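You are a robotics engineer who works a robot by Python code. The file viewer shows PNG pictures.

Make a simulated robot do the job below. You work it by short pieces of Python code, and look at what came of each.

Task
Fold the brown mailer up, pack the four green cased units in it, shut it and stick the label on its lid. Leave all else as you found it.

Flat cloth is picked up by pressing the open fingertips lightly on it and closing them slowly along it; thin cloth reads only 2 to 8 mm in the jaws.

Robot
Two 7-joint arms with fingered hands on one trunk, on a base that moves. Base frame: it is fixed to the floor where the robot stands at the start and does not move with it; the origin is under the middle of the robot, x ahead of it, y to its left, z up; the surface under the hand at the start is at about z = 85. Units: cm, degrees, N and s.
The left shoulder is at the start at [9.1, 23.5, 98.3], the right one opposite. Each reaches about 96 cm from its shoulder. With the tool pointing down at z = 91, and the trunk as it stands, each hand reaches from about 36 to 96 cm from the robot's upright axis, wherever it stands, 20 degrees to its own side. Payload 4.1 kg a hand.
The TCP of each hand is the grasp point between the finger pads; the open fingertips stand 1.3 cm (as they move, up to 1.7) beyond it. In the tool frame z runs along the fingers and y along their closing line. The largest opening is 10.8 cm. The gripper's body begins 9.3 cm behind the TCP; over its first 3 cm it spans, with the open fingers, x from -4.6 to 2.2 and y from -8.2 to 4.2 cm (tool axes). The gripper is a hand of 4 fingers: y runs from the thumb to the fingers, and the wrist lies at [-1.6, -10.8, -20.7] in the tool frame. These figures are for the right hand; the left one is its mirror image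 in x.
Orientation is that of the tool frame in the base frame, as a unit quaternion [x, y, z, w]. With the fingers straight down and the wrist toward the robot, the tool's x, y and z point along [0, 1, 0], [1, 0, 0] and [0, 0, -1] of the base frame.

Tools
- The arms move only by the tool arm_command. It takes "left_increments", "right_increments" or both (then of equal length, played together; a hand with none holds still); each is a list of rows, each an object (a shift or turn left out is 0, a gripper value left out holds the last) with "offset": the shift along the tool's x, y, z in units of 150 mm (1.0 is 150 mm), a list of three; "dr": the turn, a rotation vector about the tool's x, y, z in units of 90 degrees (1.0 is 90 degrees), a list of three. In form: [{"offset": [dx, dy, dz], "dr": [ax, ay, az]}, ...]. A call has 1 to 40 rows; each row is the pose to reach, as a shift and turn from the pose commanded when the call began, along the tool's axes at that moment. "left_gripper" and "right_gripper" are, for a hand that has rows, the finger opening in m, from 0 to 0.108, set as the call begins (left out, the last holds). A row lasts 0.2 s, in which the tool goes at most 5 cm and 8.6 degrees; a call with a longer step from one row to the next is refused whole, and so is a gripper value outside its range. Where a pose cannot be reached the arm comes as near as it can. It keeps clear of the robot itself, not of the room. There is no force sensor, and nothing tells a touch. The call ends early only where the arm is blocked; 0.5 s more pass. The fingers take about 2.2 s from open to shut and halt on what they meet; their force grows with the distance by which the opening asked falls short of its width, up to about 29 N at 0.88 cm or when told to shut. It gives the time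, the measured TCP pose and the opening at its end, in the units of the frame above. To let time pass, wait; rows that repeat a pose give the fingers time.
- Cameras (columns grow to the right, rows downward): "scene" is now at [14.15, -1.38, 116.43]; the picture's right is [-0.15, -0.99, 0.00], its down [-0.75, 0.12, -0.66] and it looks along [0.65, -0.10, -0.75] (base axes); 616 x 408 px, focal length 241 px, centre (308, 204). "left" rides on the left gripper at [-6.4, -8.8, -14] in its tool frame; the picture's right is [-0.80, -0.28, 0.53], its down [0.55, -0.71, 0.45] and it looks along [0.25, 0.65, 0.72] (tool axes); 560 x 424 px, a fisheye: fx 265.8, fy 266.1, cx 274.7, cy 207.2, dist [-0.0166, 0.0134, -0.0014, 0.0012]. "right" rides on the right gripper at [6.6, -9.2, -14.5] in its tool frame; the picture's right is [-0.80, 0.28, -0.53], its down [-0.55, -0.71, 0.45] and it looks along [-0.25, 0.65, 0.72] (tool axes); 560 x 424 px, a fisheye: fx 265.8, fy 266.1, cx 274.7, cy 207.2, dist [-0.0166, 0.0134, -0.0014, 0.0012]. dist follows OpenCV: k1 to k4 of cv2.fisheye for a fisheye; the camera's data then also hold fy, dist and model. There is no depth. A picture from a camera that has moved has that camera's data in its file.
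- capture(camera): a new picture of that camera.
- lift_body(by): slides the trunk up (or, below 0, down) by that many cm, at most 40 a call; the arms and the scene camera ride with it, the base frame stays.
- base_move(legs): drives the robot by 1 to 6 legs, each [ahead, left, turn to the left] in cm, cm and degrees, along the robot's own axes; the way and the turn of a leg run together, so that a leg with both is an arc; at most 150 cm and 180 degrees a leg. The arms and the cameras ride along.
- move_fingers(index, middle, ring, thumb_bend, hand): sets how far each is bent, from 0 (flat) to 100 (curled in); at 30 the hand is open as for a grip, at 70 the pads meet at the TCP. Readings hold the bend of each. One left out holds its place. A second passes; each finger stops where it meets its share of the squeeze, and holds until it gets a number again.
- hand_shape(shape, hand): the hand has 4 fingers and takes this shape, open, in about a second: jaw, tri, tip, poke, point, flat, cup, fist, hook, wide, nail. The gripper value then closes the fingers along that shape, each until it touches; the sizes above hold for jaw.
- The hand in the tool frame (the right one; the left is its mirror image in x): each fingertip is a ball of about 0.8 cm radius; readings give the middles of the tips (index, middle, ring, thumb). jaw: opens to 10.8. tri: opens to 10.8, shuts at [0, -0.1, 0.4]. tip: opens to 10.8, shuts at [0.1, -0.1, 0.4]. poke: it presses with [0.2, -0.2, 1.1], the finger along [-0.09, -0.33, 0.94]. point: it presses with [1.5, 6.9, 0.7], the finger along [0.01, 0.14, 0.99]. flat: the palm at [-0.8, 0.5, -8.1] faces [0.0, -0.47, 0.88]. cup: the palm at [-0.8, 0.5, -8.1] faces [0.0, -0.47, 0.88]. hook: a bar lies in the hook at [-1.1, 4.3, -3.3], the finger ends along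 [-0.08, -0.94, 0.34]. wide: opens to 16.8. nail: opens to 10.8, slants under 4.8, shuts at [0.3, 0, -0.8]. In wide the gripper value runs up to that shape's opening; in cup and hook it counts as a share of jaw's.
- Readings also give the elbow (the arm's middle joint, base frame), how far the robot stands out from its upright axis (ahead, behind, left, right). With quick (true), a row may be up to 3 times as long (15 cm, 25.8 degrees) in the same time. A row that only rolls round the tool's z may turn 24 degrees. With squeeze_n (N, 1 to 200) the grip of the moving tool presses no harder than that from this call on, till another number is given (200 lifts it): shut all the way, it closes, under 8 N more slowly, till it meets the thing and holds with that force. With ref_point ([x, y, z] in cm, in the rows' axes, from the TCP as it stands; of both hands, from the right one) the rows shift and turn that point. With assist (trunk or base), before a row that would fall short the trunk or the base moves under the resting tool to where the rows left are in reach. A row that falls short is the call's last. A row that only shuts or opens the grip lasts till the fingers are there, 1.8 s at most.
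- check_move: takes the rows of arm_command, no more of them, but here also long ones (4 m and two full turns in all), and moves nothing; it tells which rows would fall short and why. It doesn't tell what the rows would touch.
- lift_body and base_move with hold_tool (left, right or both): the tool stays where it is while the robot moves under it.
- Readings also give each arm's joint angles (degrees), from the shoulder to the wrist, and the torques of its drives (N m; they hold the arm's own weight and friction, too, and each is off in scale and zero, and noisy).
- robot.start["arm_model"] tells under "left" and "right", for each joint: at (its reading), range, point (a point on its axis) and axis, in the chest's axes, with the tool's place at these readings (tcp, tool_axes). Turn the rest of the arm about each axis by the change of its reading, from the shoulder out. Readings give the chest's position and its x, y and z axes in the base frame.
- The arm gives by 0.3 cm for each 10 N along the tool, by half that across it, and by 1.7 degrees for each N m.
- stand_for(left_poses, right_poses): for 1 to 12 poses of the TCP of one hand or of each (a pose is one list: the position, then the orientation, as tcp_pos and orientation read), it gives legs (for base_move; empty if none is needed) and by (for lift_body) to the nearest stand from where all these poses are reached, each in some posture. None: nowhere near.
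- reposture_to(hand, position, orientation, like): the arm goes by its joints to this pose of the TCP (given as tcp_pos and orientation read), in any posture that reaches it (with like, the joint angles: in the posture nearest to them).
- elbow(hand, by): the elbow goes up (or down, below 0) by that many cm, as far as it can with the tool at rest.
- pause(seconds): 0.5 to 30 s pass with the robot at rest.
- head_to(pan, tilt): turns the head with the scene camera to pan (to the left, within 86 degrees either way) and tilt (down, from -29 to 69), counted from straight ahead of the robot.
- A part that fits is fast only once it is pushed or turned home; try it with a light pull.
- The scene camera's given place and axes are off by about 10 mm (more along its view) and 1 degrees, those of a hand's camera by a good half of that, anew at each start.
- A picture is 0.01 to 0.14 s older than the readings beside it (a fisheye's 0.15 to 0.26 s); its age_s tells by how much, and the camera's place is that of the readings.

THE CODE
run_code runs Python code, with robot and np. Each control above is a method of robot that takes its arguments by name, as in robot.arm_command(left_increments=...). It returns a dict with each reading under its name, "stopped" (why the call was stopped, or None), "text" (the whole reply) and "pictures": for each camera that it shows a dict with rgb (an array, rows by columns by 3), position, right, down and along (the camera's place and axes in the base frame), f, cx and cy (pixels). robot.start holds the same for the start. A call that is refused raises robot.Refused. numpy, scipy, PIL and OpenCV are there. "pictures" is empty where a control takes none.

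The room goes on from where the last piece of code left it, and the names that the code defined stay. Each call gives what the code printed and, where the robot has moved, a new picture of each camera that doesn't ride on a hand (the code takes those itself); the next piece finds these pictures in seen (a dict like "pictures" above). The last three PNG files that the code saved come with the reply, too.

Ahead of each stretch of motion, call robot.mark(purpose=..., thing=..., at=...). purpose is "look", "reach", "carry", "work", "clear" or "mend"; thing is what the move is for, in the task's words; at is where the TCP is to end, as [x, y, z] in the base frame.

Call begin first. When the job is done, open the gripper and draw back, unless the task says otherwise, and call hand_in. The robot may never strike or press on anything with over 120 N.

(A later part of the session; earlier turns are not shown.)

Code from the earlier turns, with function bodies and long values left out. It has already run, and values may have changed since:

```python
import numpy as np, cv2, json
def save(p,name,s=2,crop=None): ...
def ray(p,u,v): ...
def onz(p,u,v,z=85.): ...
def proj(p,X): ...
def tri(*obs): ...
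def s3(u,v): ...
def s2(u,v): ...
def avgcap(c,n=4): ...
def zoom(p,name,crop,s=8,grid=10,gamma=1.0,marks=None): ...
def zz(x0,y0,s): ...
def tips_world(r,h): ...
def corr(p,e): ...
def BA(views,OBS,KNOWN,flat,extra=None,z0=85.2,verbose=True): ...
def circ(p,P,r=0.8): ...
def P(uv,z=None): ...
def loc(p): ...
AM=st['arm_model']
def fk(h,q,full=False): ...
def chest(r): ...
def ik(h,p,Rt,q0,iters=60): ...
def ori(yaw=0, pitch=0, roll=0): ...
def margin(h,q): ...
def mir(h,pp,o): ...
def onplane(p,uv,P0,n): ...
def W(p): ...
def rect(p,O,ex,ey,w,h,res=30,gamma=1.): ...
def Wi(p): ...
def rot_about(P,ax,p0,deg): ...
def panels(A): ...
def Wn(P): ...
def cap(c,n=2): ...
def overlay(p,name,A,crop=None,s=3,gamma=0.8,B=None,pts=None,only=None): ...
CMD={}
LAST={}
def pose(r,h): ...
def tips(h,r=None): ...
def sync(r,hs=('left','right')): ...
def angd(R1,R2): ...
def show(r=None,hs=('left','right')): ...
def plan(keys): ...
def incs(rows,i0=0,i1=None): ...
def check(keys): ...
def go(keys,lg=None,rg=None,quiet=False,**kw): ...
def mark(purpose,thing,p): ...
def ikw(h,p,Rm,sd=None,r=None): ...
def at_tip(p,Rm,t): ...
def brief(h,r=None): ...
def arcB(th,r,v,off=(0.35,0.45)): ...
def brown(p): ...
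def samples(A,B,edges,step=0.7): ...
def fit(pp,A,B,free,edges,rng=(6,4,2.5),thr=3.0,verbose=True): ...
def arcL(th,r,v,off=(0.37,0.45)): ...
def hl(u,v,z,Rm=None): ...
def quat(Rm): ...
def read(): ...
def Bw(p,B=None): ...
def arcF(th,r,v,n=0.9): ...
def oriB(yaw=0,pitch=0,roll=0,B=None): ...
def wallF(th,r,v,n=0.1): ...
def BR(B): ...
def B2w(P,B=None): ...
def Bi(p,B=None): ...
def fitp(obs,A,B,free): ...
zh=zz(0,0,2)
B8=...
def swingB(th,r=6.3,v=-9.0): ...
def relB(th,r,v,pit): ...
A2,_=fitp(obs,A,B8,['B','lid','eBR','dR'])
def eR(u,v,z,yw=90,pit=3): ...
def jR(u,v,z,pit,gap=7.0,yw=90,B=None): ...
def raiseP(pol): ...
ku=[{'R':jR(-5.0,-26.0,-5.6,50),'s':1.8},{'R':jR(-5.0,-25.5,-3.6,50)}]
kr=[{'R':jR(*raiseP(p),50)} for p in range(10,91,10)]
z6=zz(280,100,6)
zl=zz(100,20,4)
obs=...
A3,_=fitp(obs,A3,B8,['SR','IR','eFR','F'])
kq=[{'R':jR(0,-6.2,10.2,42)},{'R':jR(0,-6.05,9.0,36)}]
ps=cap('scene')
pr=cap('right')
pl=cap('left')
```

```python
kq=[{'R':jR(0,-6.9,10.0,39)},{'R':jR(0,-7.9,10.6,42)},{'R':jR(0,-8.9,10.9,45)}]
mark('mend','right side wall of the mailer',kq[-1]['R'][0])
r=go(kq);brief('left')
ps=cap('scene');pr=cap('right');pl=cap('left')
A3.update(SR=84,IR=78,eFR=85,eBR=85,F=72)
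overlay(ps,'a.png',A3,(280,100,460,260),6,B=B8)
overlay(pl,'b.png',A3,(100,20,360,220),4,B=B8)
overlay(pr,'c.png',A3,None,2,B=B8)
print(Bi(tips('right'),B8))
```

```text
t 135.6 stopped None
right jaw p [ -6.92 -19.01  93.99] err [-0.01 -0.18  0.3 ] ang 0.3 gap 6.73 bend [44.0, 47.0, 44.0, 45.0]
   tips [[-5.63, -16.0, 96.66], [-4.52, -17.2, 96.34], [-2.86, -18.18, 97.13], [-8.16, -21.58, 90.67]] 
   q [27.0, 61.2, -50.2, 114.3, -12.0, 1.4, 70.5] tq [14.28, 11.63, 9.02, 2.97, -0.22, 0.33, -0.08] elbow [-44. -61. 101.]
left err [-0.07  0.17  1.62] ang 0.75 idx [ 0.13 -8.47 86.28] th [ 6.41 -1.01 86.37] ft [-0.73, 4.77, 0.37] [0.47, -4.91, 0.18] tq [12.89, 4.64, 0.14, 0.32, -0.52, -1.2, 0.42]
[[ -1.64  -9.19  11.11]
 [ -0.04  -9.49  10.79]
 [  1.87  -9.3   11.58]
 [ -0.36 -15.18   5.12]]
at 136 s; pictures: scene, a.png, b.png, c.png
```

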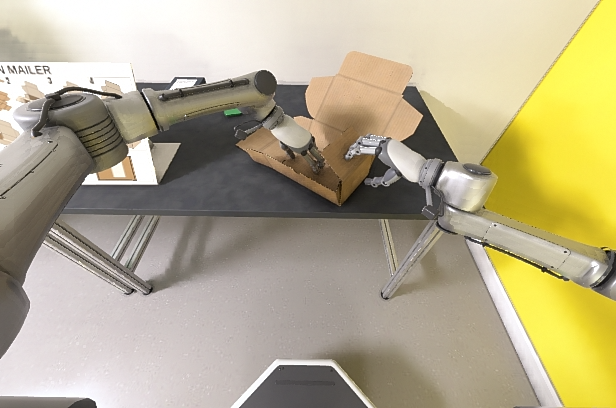

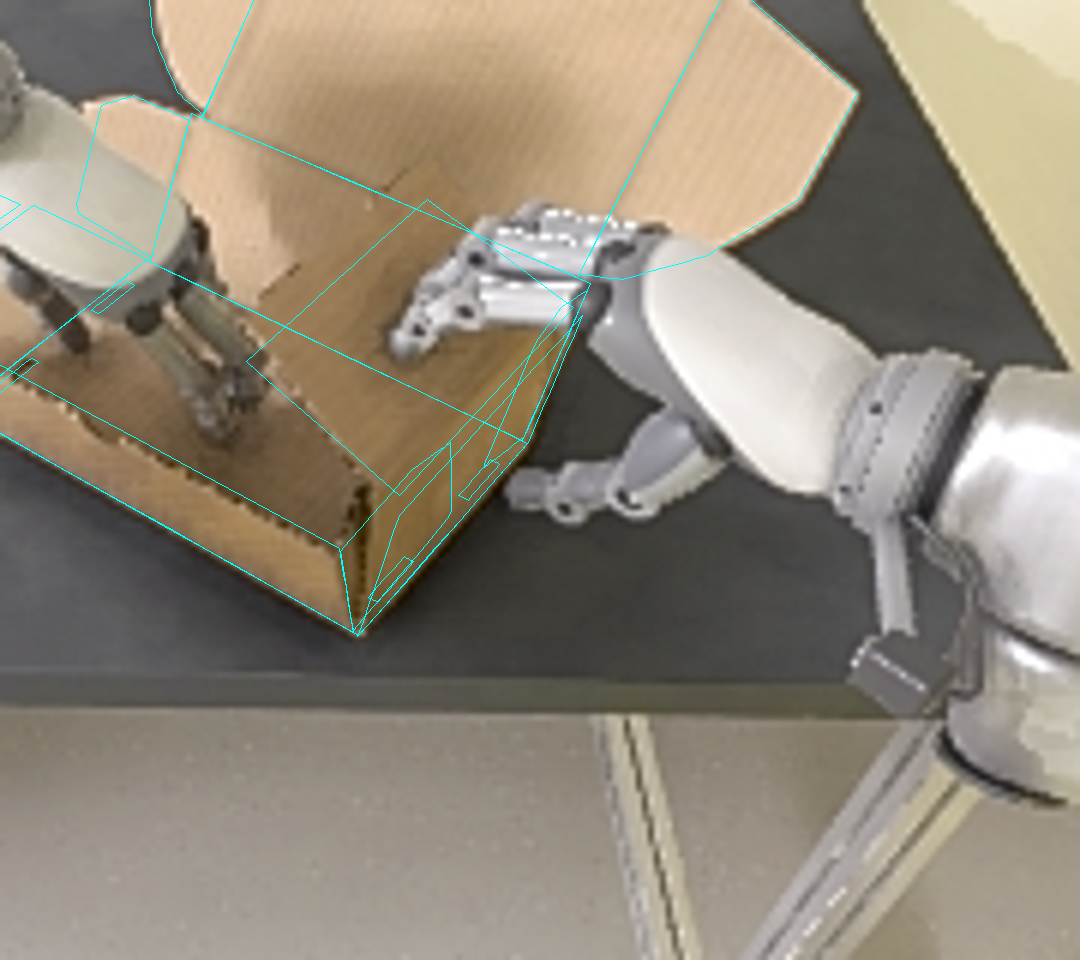

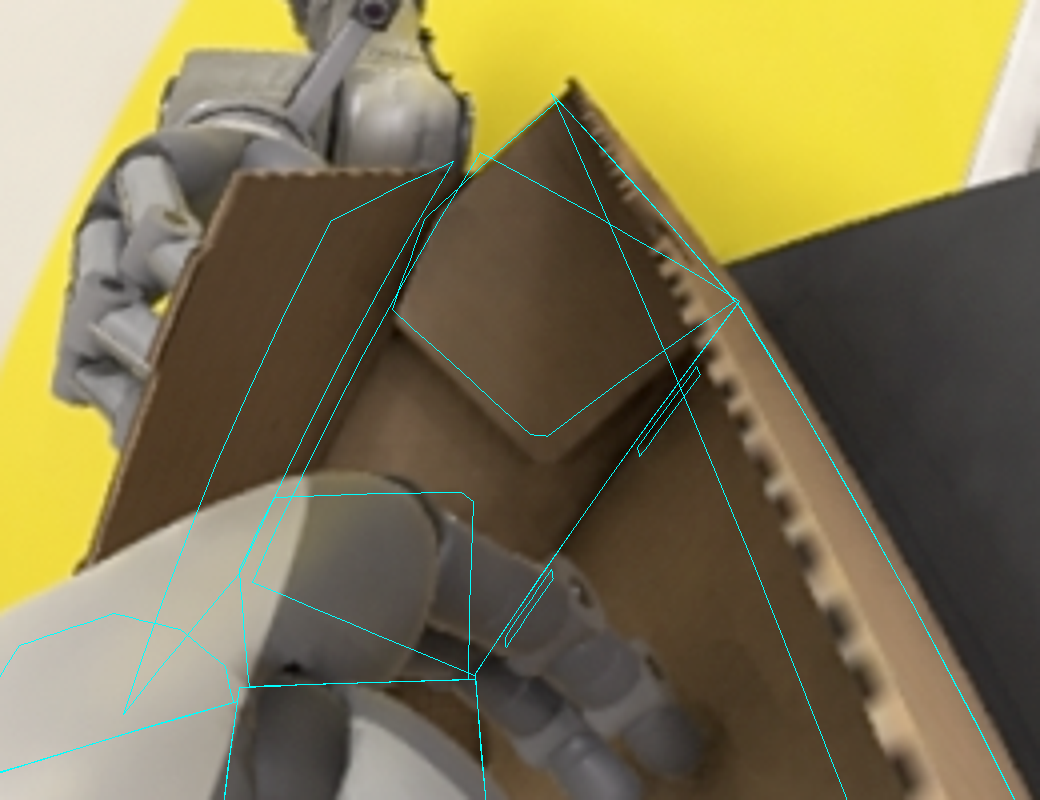

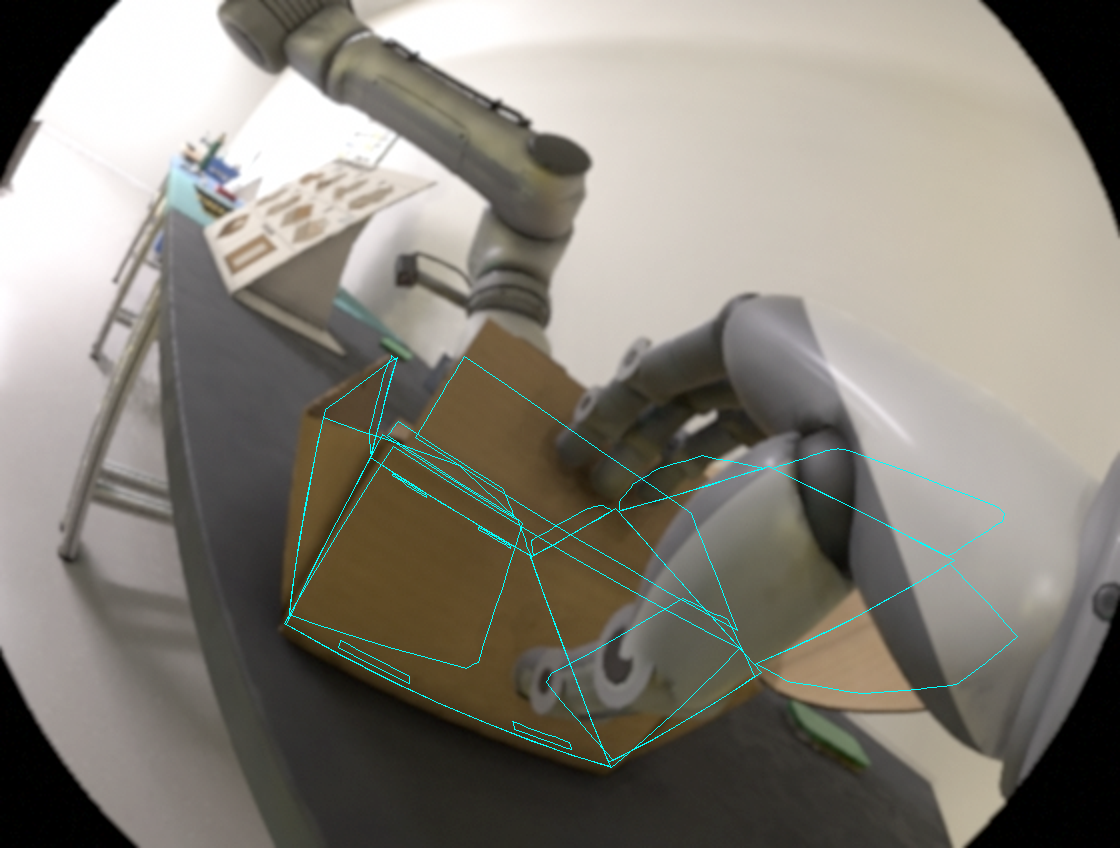

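```python
ps=cap('scene',4);pl=cap('left',4);pr=cap('right',4)
zoom(ps,'a.png',(310,115,400,215),11,gamma=0.7)
zoom(pl,'b.png',(140,30,300,190),7,gamma=0.55)
zoom(pr,'c.png',(130,150,420,400),4,gamma=0.55)
```

```text
at 136 s; pictures: a.png, b.png, c.png
```

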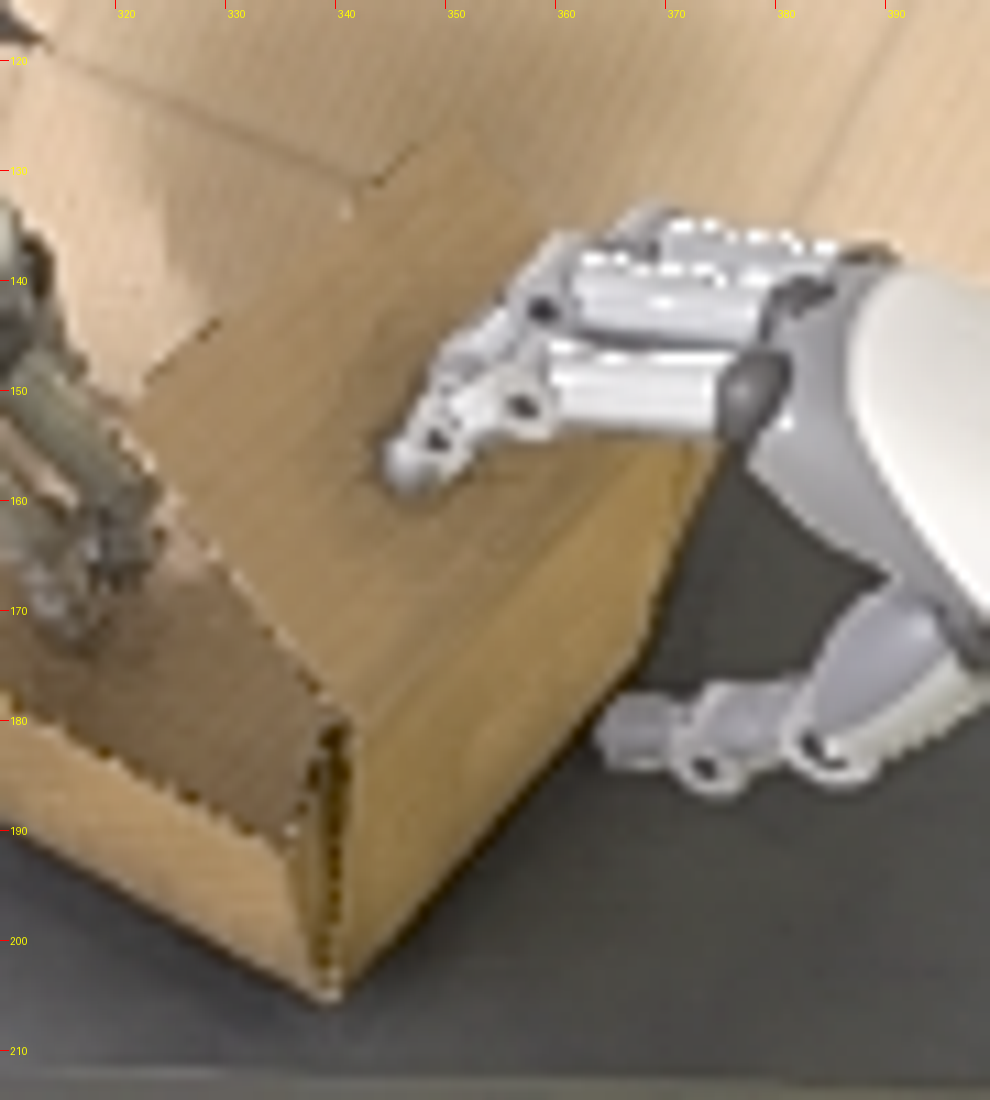

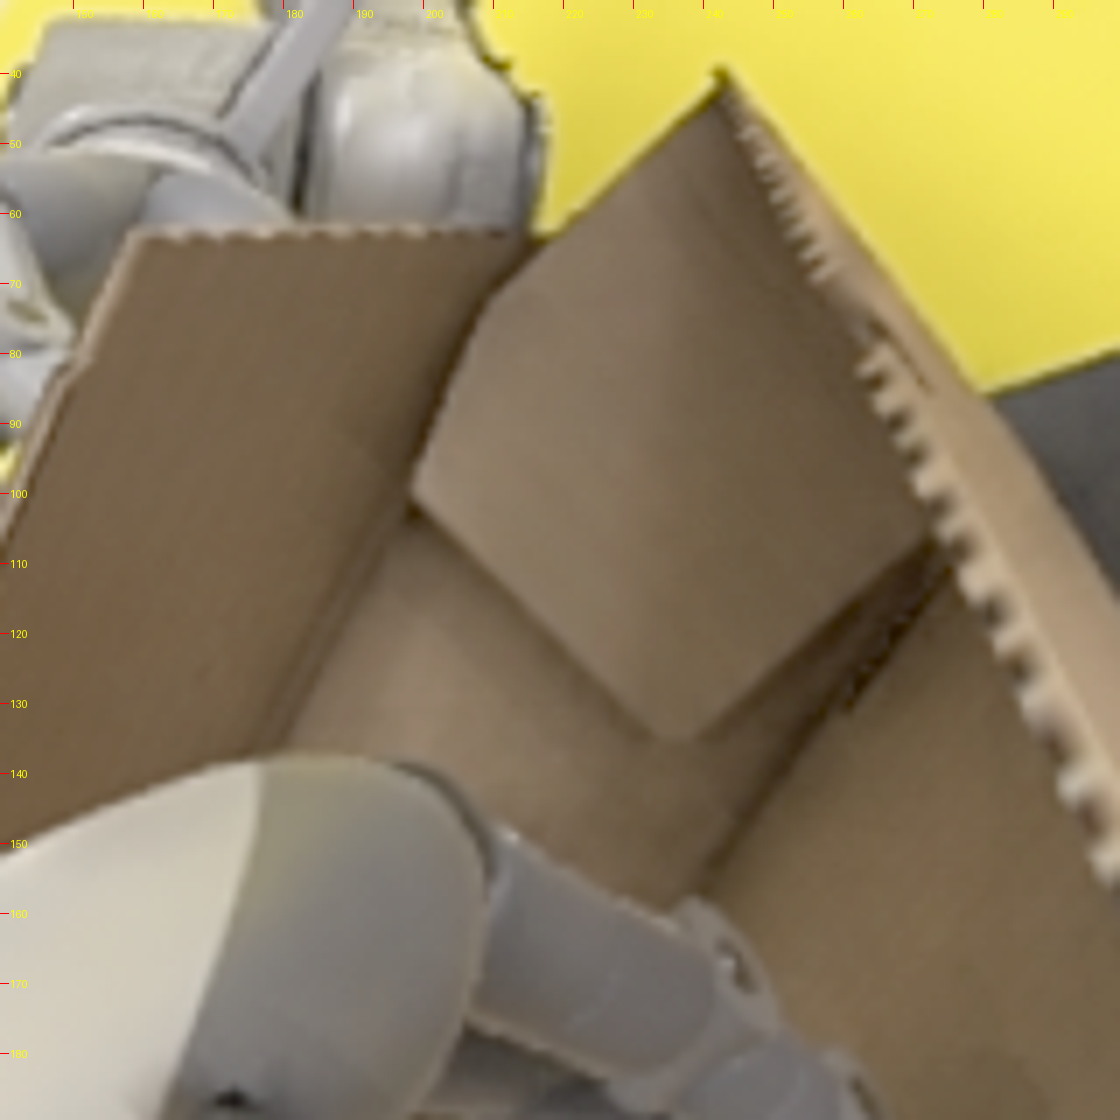

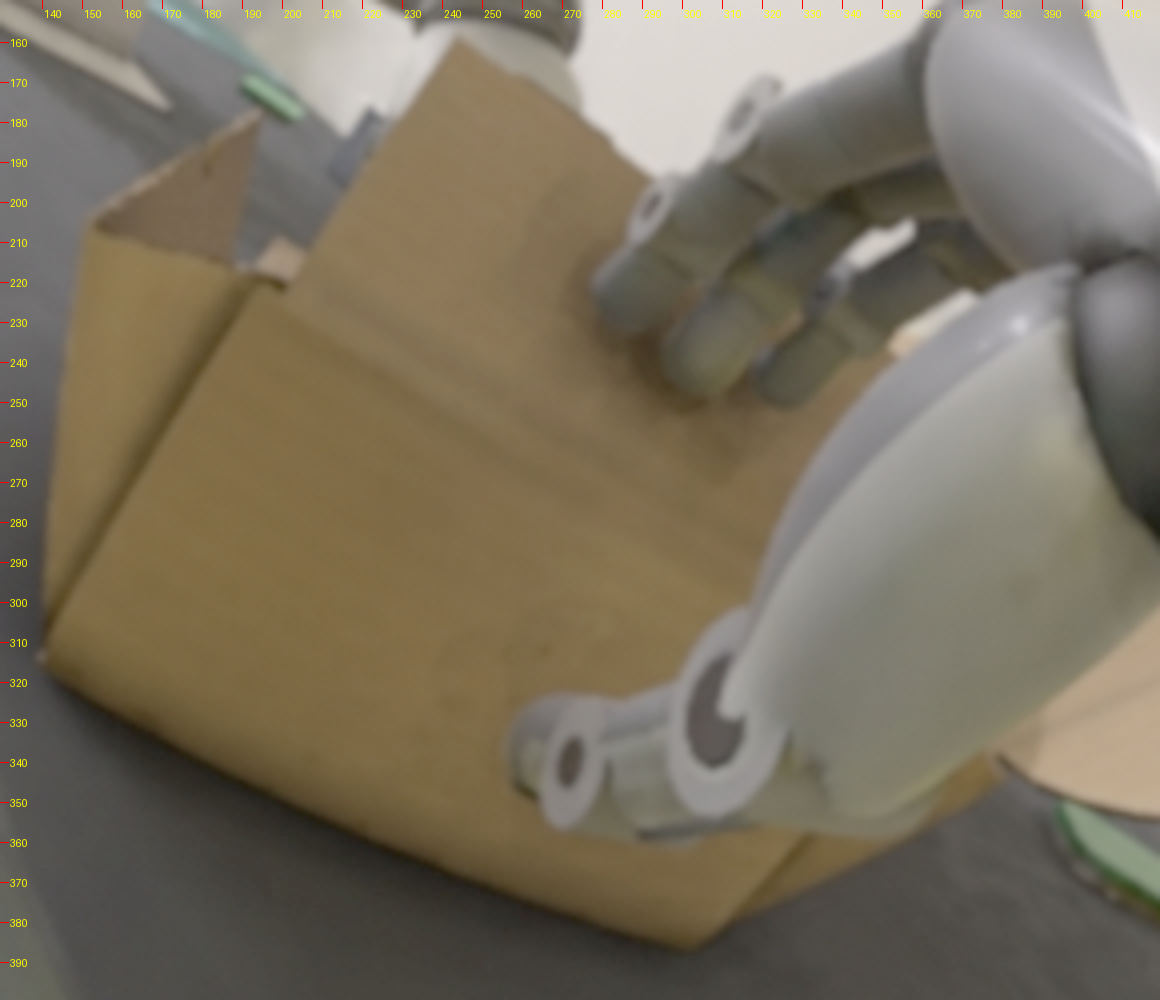

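```python
def tb(*o,B=None):
    X,res=tri(*o);return Bi(Wi(X),B or B8).round(2),res
print('inner far',tb((ps,320,152.5),(pl,158.5,62.5),(pr,243.5,159)))
print('F top',tb((ps,335.5,191.5),(pl,242.5,39.5),(pr,151.5,204)))
print('S top',tb((ps,341,181),(pr,193,220)))
print('I near',tb((pl,214,63),(pr,201,222)))
print('base',tb((ps,339.5,205.5),(pr,139.5,314)))
obs=[(ps,'IR',1,(320,152.5)),(pl,'IR',1,(158.5,62.5)),(pr,'IR',1,(243.5,159)),(pr,'SR',1,(193,220)),(pr,'IR',0,(201,222)),(ps,'SR',1,(341,181)),(pr,'F',1,(151.5,204)),(pl,'F',1,(242.5,39.5)),(ps,'F',1,(335.5,191.5)),(pl,'eFR',4,(210,72)),(pl,'eFR',3,(198.5,100)),(pl,'eFR',2,(234,135)),(pr,'base',0,(139.5,314)),(ps,'base',0,(339.5,205.5)),(pr,'base',1,(303,386)),(pr,'B',1,(378,339))]
A3,B9=fitp(obs,A3,B8,['SR','IR','eFR','F','B','u','v','yaw'])
```

```text
inner far (array([-7.18, -4.51, 13.46]), [0.09, 0.09, 0.11])
F top (array([-10.74, -11.78,   7.55]), [0.3, 0.09, 0.22])
S top (array([ -7.75, -11.27,   8.21]), [0.4, 0.4])
I near (array([ -7.38, -12.2 ,   8.48]), [0.23, 0.23])
base (array([ -7.79, -12.1 ,  -0.15]), [0.15, 0.15])
{'SR': 93.79, 'IR': 52.53, 'eFR': 108.83, 'F': 68.81, 'B': 62.42, 'u': 0.82, 'v': -9.77, 'yaw': -36.38} res [ 0.4  0.8  0.6  0.5  0.2 -1.1  3.1 -2.9  6.  -9.2  0.9  2.7  1.1 -1.6 -1.  -1.1  0.5  1.9 -0.6 -0.1  1.2 -1.6  0.9 -0.7  0.4 -0.9  0.7  0.9  1.4 -1.   3.3
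 -0.4]
at 136 s; pictures: none, as the robot has not moved
```

```python
B9=dict(B8,u=1.0,v=-9.65,yaw=-36.4)
B10=dict(B8,u=-5.6,v=-3.0,yaw=18.0)
def fw(th,h,v,B,dz=0.):
    a=np.radians(th)
    return at_tip(Bw([-7.75-h*np.cos(a),v,h*np.sin(a)+dz],B),oriB(0,90-th,0,B),(0,0,0.35))
def tb_(p,yw,pit,rol=0,B=None): return (Bw(p,B),oriB(yw,pit,rol,B))
krel=[{'R':jR(*x)} for x in [(-0.3,-12.5,12.8,48),(-1,-16.5,12.6,48),(-2,-20.5,10.8,48),(-4,-24.5,8.8,47),(-7,-27,8.5,45)]]
pL0,RL0=CMD['left']
Lup=(pL0-RL0[:,2]*14,RL0)
Lwait=(Bw([7.4,13.4,21],B10),oriB(-140,0,0,B10))
kgo=[{'R':tb_([-13.5,-29,7.5],80,40,0,B9),'L':(pL0-RL0[:,2]*6,RL0),'s':3.5},{'R':tb_([-16,-21,11.5],52,31,0,B9),'L':Lup},{'R':tb_([-15,-10,13.5],20,24,0,B9),'L':Lwait},{'R':fw(69,12.5,-3,B9)}]
kdn=[{'R':fw(69,5.2,-3,B9),'s':2.5}]
def turnB(f):
    return dict(B9,u=B9['u']+f*(B10['u']-B9['u']),v=B9['v']+f*(B10['v']-B9['v']),yaw=B9['yaw']+f*(B10['yaw']-B9['yaw']))
ktn=[{'R':fw(min(69+60*f,90),5.2,-3,turnB(f),0.1)} for f in np.linspace(0.1,1,10)]
c=check(krel+kgo+kdn+ktn)
q=LAST['r']['right_joint angles']
for kk in krel[-1:]+kgo+kdn+ktn[4::5]:
    q,e1,e2,pj=ikw('right',*kk['R'],q);print(q.round(),round(e1,2),round(e2,2),pj[3].round(),pj[6].round())
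q=LAST['r']['left_joint angles']
for pp in [Lup,Lwait,tb_([7.4,13.4,4.5],-140,0,0,B10),tb_([4,9.5,3],-60,0,20,B10)]:
    q,e1,e2,pj=ikw('left',*pp,q);print('L',pp[0].round(1),q.round(),round(e1,2),round(e2,2),pj[3].round(),pj[6].round())
```

```text
38 rows: right hand would fall short: row 11, 12, 13, 14, 15, 16, 17, 18, 19, 20, 21, 22, 23, 24, 25, 26, 27, 28, 29, 30, 31, 32, 33, 34, 35, 36, 37, 38 (row 11: joint 4 at its end (1 is at the shoulder); short by 0.9 cm and 3.0 degrees; another posture of the arm reaches the last pose; with assist the robot looks for a place from which the rows are in reach)
left fingertips at the last pose, as now bent (base frame): [[34.8, 5.3, 106.6], [36.2, 4.2, 106.6], [41.0, 7.3, 113.1], [42.0, 11.9, 106.8]]
right fingertips at the last pose, as now bent (base frame): [[30.5, -8.8, 90.9], [30.5, -10.6, 90.9], [31.2, -12.4, 91.3], [22.4, -11.6, 90.9]]
[-15.  67. -20. 126. -25.  17.  72.] 0.0 0.0 [-64. -65. 101.] [-32. -44.  98.]
[-14.  75. -30. 139. -49.  -9.  98.] 0.0 0.0 [-63. -67. 106.] [-38. -37. 101.]
[ -1.   6. -42. 143. -23. -89.  14.] 10.19 15.48 [-58. -32.  79.] [-34. -19. 101.]
[  19.  -18.  -44.  123.  -57. -105.   31.] 0.0 0.0 [-47. -15.  84.] [-30.  -7. 111.]
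[  32.  -22.  -36.   97.  -60. -112.   52.] 0.02 0.03 [-41. -12.  89.] [-22.   2. 110.]
[  26.  -18.  -37.   94.  -57. -105.   60.] 0.0 0.0 [-43. -15.  86.] [-20.   0. 103.]
[  30.  -12.  -29.  112.  -23. -114.   35.] 0.0 0.0 [-40. -19.  86.] [-18.  -8. 107.]
[  46.   28.  -53.  128.   26. -101.   61.] 0.0 0.0 [-30. -42.  95.] [-19. -12. 107.]
L [-0.2 -1.7 98.1] [ 68.  42. -49.  90. 109. -73. -74.] 0.0 0.0 [-24.  34. 112.] [  1.   8. 114.]
L [ -2.7  12.  106.6] [ 81.  53. -56.  80. 127. -95. -71.] 0.0 0.0 [-25.  37. 122.] [  3.  18. 123.]
L [-2.7 12.  90. ] [ 67.  48. -58.  81. 116. -86. -78.] 0.0 0.0 [-25.  37. 113.] [  3.  18. 106.]
L [-4.7  7.3 88.6] [ 56.  53. -70. 123.  30. -69.  40.] 0.0 0.0 [-30.  42. 108.] [-13.   9. 104.]
at 136 s; pictures: scene
```

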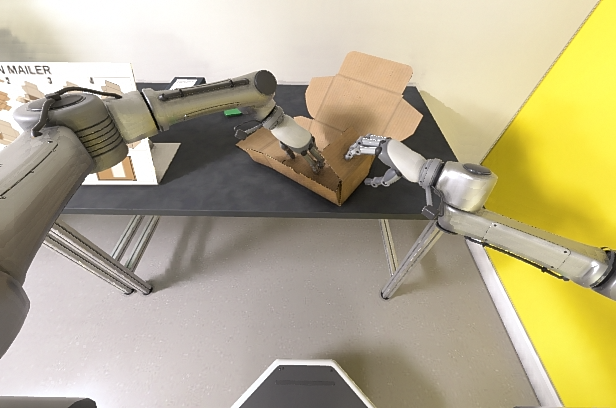

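```python
def fw(th,h,v,B,dz=0.,rol=15,dp=0):
    a=np.radians(th)
    return at_tip(Bw([-7.75-h*np.cos(a),v,h*np.sin(a)+dz],B),oriB(0,90-th+dp,rol,B),(0,0,0.35))
def chain(h,poses,q=None):
    q=LAST['r'][h+'_joint angles'] if q is None else q
    cp,cR=chest(LAST['r'])
    for pp in poses:
        q,e1,e2,pj=ikw(h,*pp,q);print(h[0],pp[0].round(1),q.round(),round(e1,2),round(e2,2),'elb',pj[3].round(),'wr',pj[6].round(),'d',round(float(np.linalg.norm(pj[6]-pj[1])),1))
    return q
vp=-2.0
krel=[{'R':jR(*x)} for x in [(-0.3,-12.5,12.8,48),(-0.5,-16.5,12.6,47),(-1,-20.5,10.8,44),(-1,-24.5,9.3,40),(-1,-28,9.5,35)]]
kgo=[{'R':tb_([-1,-31.5,13],86,20,0,B9)},{'R':tb_([-2,-27,18.5],75,6,0,B9),'L':(pL0-RL0[:,2]*6,RL0)},{'R':tb_([-5,-17,18],50,3,5,B9),'L':Lup},{'R':tb_([-10,-7,15],20,8,12,B9),'L':Lwait},{'R':fw(69,11.8,vp,B9,dp=-6)}]
kdn=[{'R':fw(69,5.2,vp,B9,dp=-6),'s':2.5}]
ktn=[{'R':fw(min(69+60*f,90),5.2,vp,turnB(f),0.1,dp=-6)} for f in np.linspace(0.1,1,10)]
c=check(krel+kgo+kdn+ktn)
chain('right',[kk['R'] for kk in krel[-1:]+kgo+kdn+ktn[4::5]])
```

```text
41 rows: right hand would fall short: row 13, 14, 15, 16, 17, 18, 19, 20, 21, 22, 23, 24, 25, 26, 27, 28, 29, 30, 31, 32, 33, 34, 35, 36, 37, 38, 39, 40 (row 13: joint 7 at its end (1 is at the shoulder); short by 2.1 cm and 5.0 degrees; another posture of the arm reaches the last pose; with assist the robot looks for a place from which the rows are in reach)
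left fingertips at the last pose, as now bent (base frame): [[34.8, 5.3, 106.6], [36.2, 4.2, 106.6], [41.0, 7.3, 113.1], [42.0, 11.9, 106.8]]
right fingertips at the last pose, as now bent (base frame): [[30.3, -7.9, 90.7], [30.3, -9.5, 90.2], [31.0, -11.4, 90.1], [22.2, -10.6, 91.3]]
r [-19.3 -33.9  92.9] [ -6.  83. -26. 123. -14.  16.  74.] 0.0 0.0 elb [-59. -68. 111.] wr [-27. -47. 102.] d 40.1
r [-18.5 -34.4  98.6] [ 38. 103. -65. 127. -26.  11. 105.] 0.0 0.0 elb [-54. -67. 126.] wr [-25. -45. 111.] d 36.8
r [-16.6 -30.2 104. ] [ 111.   94. -115.  123.  -81.   29.  171.] 1.2 16.15 elb [-46. -63. 134.] wr [-23. -37. 120.] d 36.0
r [-13.1 -20.4 103.6] [  43.    3.   18.  132. -163.  114.  171.] 8.33 22.46 elb [-30. -29.  91.] wr [-21. -25. 122.] d 38.1
r [-11.2  -9.4 100.6] [  27.  -14.   -4.  143. -163.  114.  171.] 13.6 54.27 elb [-41. -19.  85.] wr [-31. -13. 115.] d 32.6
r [-10.   -4.2  96.9] [ -15.  -22.  -24.  143. -163.   83.  171.] 22.21 65.79 elb [-65. -14.  83.] wr [-38.  -9. 105.] d 33.4
r [-8.  -5.6 90.7] [ -22.  -22.  -20.  141. -163.   70.  171.] 20.0 54.78 elb [-69. -14.  84.] wr [-37. -11. 101.] d 34.5
r [-10.2  -7.2  91.2] [  23.  -19.    3.  128. -163.  109.  171.] 10.69 42.61 elb [-44. -17.  85.] wr [-23. -13. 110.] d 40.5
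r [-12.3  -7.4  91.2] [  29.  -11.    6.  117. -163.  114.  171.] 2.55 13.26 elb [-40. -21.  86.] wr [-17. -15. 108.] d 45.3
at 136 s; pictures: scene
```

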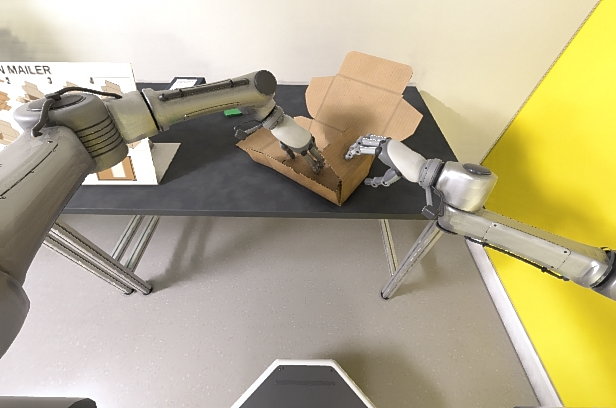

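```python
import itertools,io,contextlib
def chk(keys):
    with contextlib.redirect_stdout(io.StringIO()):
        c=check(keys)
    t=c['text']
    return 'OK' if 'every row' in t else t[t.find('('):t.find('(')+70].split('\n')[0]
m=AM['right'];print(np.array(m['tool_axes'])@np.array(m['axis'][6]))
for (yw1,p1,r1,u1) in itertools.product([90,70,55],[20,35],[0,-15],[0,5]):
    yw2=min(yw1,60)-10
    kk=krel+[{'R':tb_([-1+u1,-31.5,13.5],(90+yw1)/2,(35+p1)/2,r1/2,B9)},{'R':tb_([-2+u1,-26,20],yw1,p1,r1,B9)},{'R':tb_([-3+u1,-15,19],yw2,p1*0.6,r1,B9)},{'R':tb_([-9,-7,15],20,8,5,B9)},{'R':fw(69,11.8,vp,B9,dp=-6)}]+kdn+ktn[1::2]
    print(yw1,p1,r1,u1,chk(kk))
```

```text
[0.  0.6 0.8]
90 20 0 0 (row 17: joint 6, 7 at its end (1 is at the shoulder); short by 1.5 cm
90 20 0 5 OK
90 20 -15 0 (row 17: joint 6, 7 at its end (1 is at the shoulder); short by 1.1 cm
90 20 -15 5 OK
90 35 0 0 OK
90 35 0 5 OK
90 35 -15 0 (row 18: joint 5, 7 at its end (1 is at the shoulder); short by 0.4 cm
90 35 -15 5 OK
70 20 0 0 OK
70 20 0 5 OK
70 20 -15 0 (row 15: joint 6, 7 at its end (1 is at the shoulder); short by 1.0 cm
70 20 -15 5 OK
70 35 0 0 OK
70 35 0 5 OK
70 35 -15 0 (row 14: joint 4, 7 at its end (1 is at the shoulder); short by 0.9 cm
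70 35 -15 5 OK
55 20 0 0 (row 14: joint 6, 7 at its end (1 is at the shoulder); short by 1.7 cm
55 20 0 5 OK
55 20 -15 0 (row 14: joint 4, 7 at its end (1 is at the shoulder); short by 2.6 cm
55 20 -15 5 (row 15: joint 6, 7 at its end (1 is at the shoulder); short by 1.0 cm
55 35 0 0 (row 17: joint 4, 5, 7 at its end (1 is at the shoulder); short by 2.7
55 35 0 5 OK
55 35 -15 0 (row 13: joint 4, 7 at its end (1 is at the shoulder); short by 1.0 cm
55 35 -15 5 (row 16: joint 5, 7 at its end (1 is at the shoulder); short by 2.5 cm
at 136 s; pictures: scene
```

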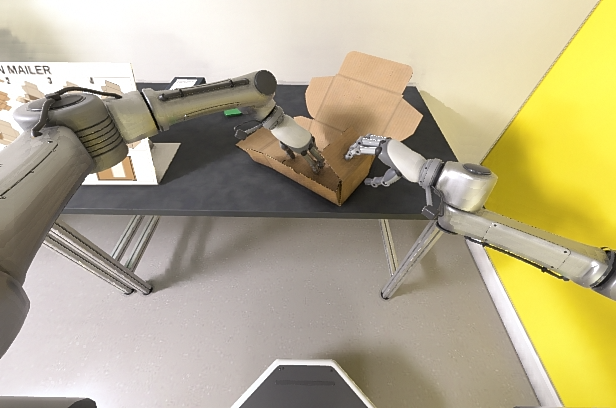

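```python
kgo=[{'R':tb_([2.5,-32,13.5],84,32,0,B9)},{'R':tb_([2,-26,20],75,30,0,B9),'L':(pL0-RL0[:,2]*5,RL0)},{'R':tb_([1,-15,19],50,18,0,B9),'L':Lup},{'R':tb_([-9,-7,15],20,8,5,B9),'L':Lwait},{'R':fw(69,11.8,vp,B9,dp=-6)}]
print(chk(krel+kgo+kdn+ktn[1::2]))
if chk(krel+kgo)=='OK':
    mark('mend','front wall of the mailer',kgo[-1]['R'][0])
    r=go(krel+kgo)
    ps=cap('scene');pr=cap('right');pl=cap('left')
    A4=dict(A3,SR=38,IR=15,eFR=85,eBR=80,eBL=-2)
    overlay(ps,'a.png',A4,(200,20,500,260),4,B=B9)
    overlay(pl,'b.png',A4,None,2,B=B9)
    overlay(pr,'c.png',A4,None,2,B=B9)
```

```text
OK
t 141.9 stopped None
left tri p [ -2.97  12.2  106.65] err [-0.27  0.17  0.1 ] ang 0.0 gap 7.97 bend [40.0, 41.0, 95.0, 41.0]
   tips [[-6.27, 8.75, 106.15], [-4.7, 7.64, 106.27], [-0.28, 11.37, 112.64], [-0.02, 15.94, 106.35]] 
   q [89.1, 56.5, -68.6, 82.2, 134.7, -88.8, -74.2] tq [24.82, 8.21, 9.85, -1.73, 0.09, 0.11, 0.05] elbow [-26.  38. 126.]
right jaw p [-10.06  -4.22  96.95] err [-0.11 -0.05  0.06] ang 0.4 gap 6.89 bend [44.0, 44.0, 44.0, 45.0]
   tips [[-6.33, -5.99, 97.83], [-7.11, -7.39, 97.26], [-8.12, -9.02, 97.4], [-13.57, -2.12, 95.39]] 
   q [88.5, 27.8, -91.3, 127.8, 44.4, -116.1, 154.7] tq [20.59, 5.58, 9.48, -0.55, -1.33, -0.84, -0.1] elbow [-19. -34. 119.]
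at 142 s; pictures: scene, a.png, b.png, c.png
```

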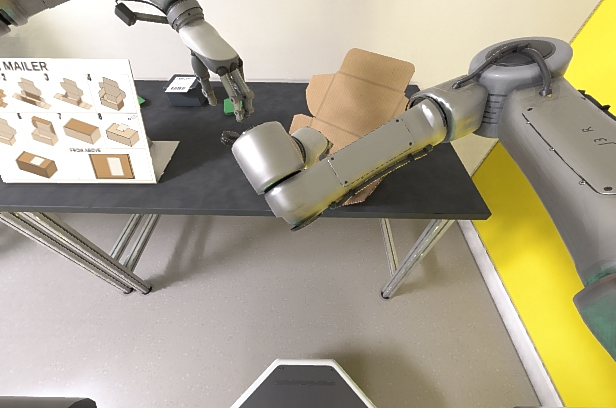

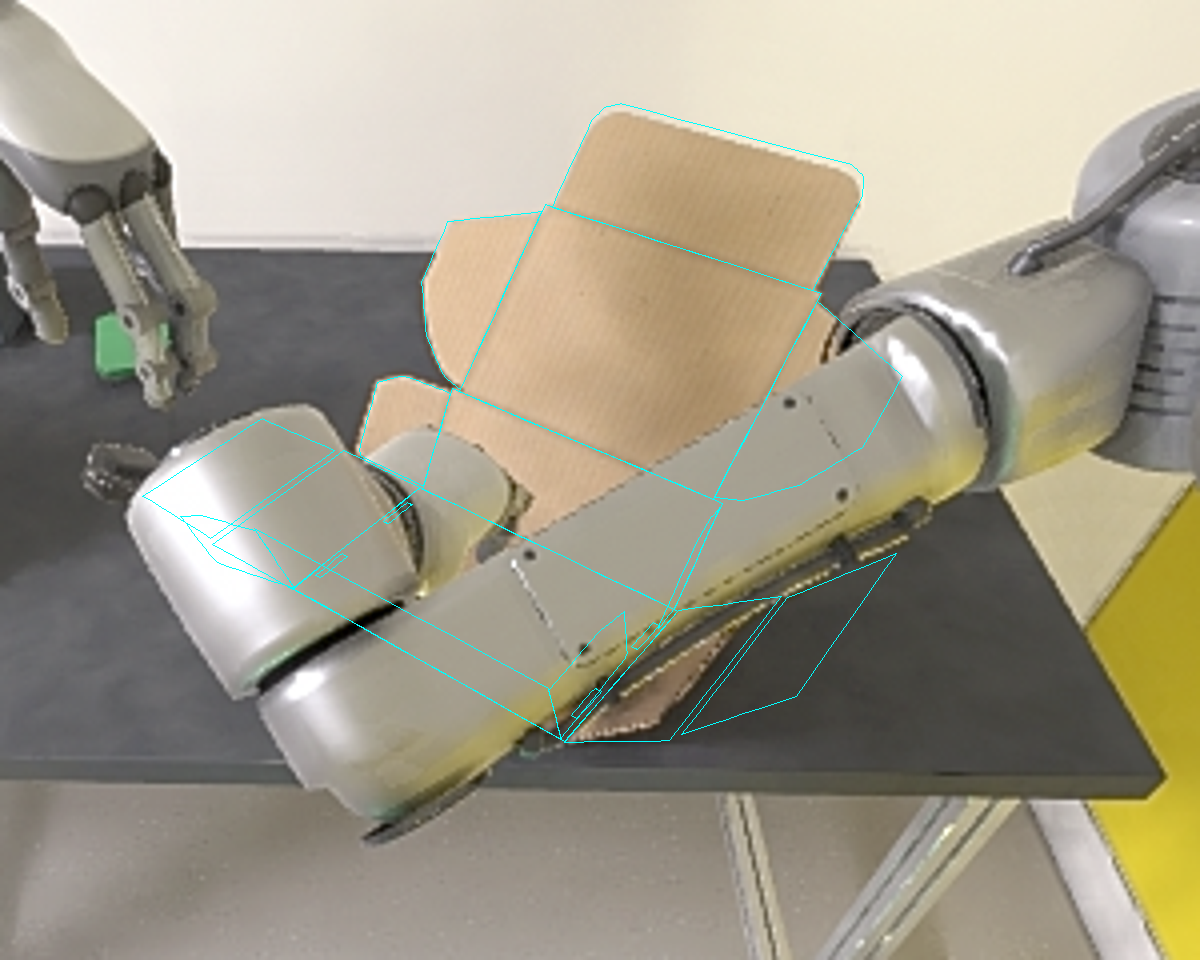

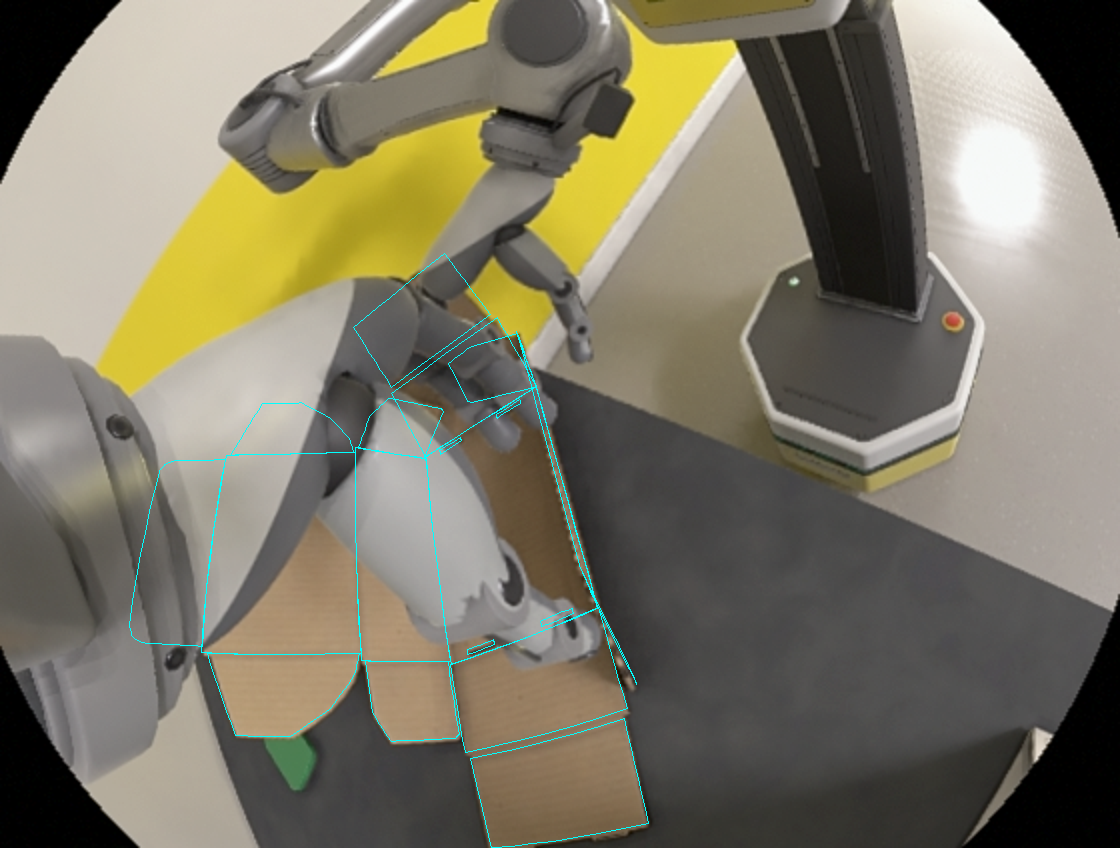

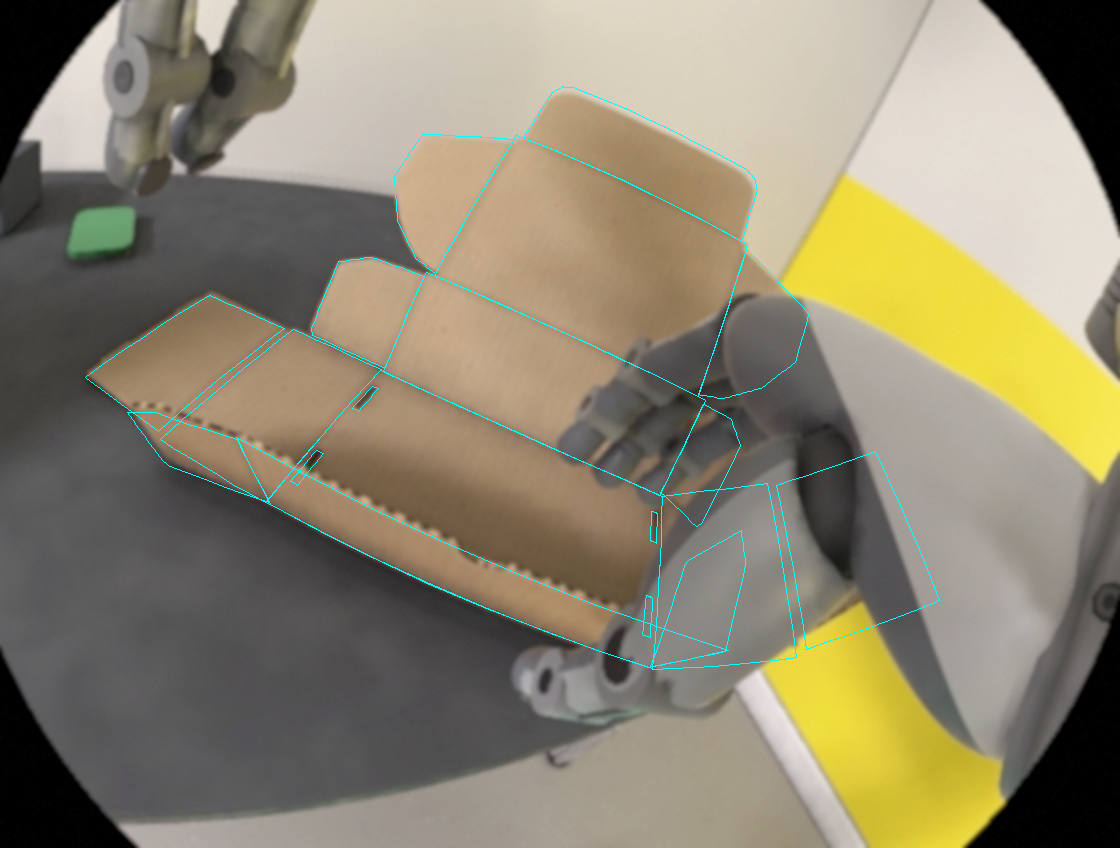

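```python
kdn=[{'R':fw(70,5.2,vp,B9,dp=-7),'s':2.3},{'R':fw(70,5.2,vp,B9,dp=-7),'n':4}]
print(chk(kdn+ktn))
if chk(kdn+ktn)=='OK':
    mark('reach','front wall of the mailer',kdn[0]['R'][0])
    r=go(kdn,rg=0)
    pr=cap('right');pl=cap('left')
    overlay(pl,'b.png',A4,None,2,B=B9)
    overlay(pr,'c.png',A4,None,2,B=B9)
```

```text
OK
t 143.8 stopped None
right jaw p [-7.95 -5.84 90.89] err [ 0.03 -0.21  0.12] ang 0.2 gap 2.63 bend [63.0, 63.0, 63.0, 57.0]
   tips [[-6.08, -6.12, 91.06], [-7.0, -7.59, 90.67], [-8.0, -9.1, 90.58], [-9.78, -4.62, 89.99]] 
   q [86.4, 29.1, -100.0, 123.5, 38.7, -106.3, 156.5] tq [21.41, 5.18, 9.24, -0.22, -1.34, -0.79, -0.08] elbow [-19. -35. 118.]
at 145 s; pictures: scene, b.png, c.png
```

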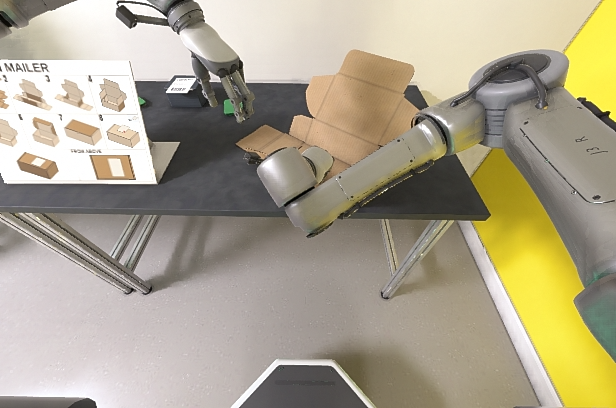

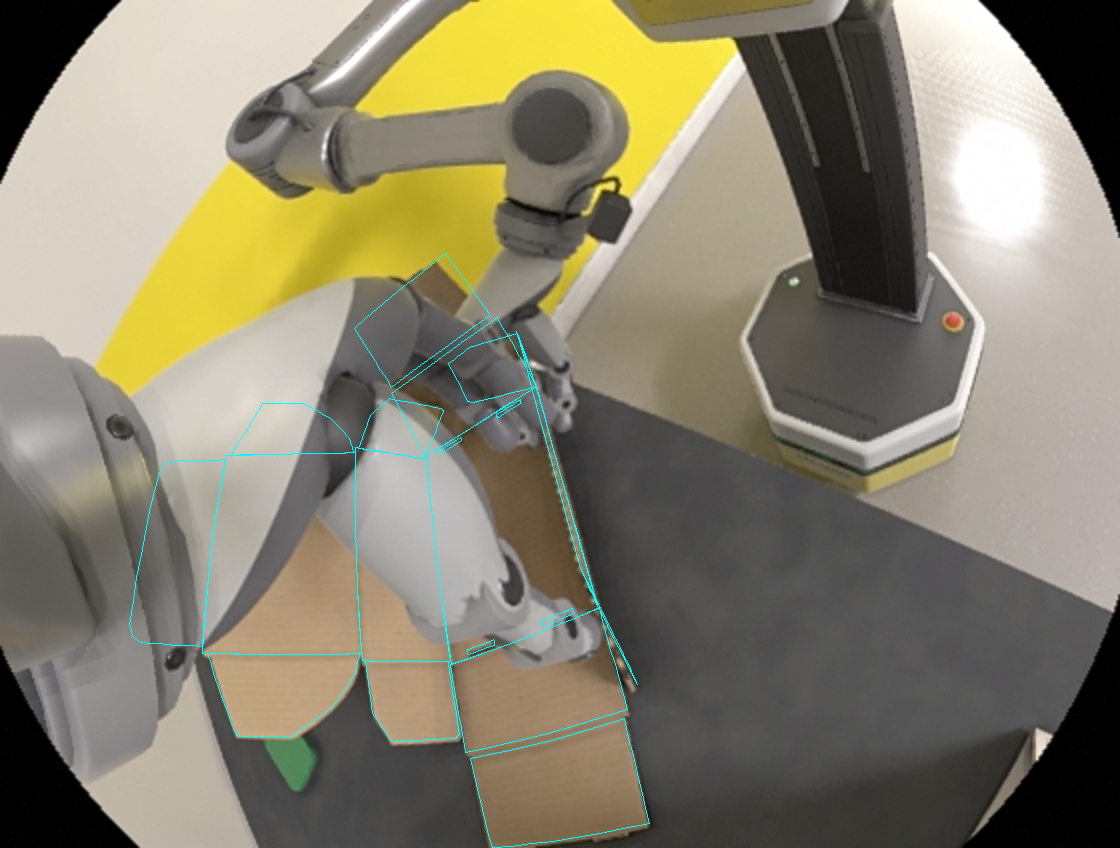

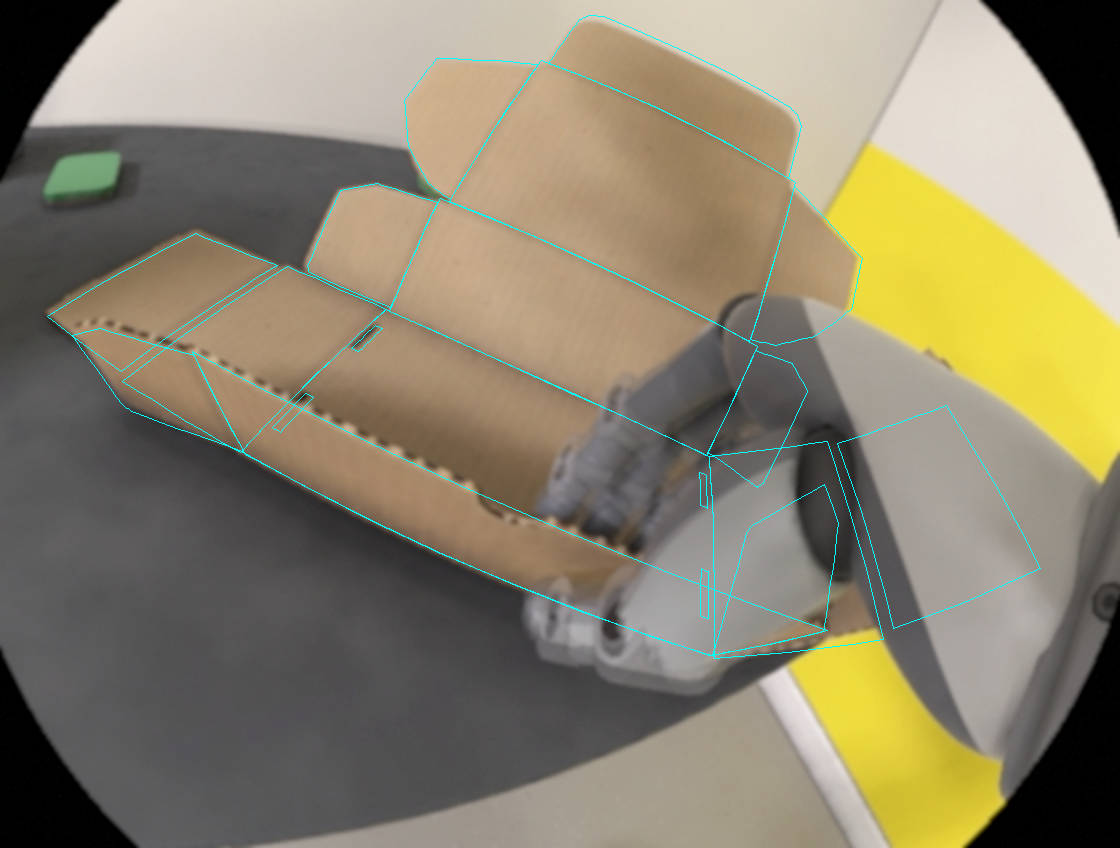

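```python
r=robot.pause(seconds=0.5);LAST['r']=r;show(r,['right']);print(r['right_fingertips'])
pr=cap('right');overlay(pr,'c.png',A4,None,2,B=B9)
```

```text
t 145.1 stopped None
right jaw p [-7.92 -5.85 90.91] err [ 0.05 -0.22  0.14] ang 0.1 gap 0.0 bend [71.0, 71.0, 71.0, 68.0]
   tips [[-7.17, -5.25, 90.74], [-8.0, -6.79, 90.34], [-9.19, -8.27, 90.21], [-8.66, -5.17, 90.49]] 
   q [86.5, 29.1, -100.0, 123.4, 38.7, -106.3, 156.4] tq [21.32, 5.08, 8.84, 0.08, -1.13, -0.64, -0.05] elbow [-19. -35. 118.]
[[0.84, 0.21, 0.46], [-0.95, 0.35, 0.44], [-2.81, 0.25, 0.05], [0.06, -1.07, 0.21]]
at 145 s; pictures: scene, c.png
```

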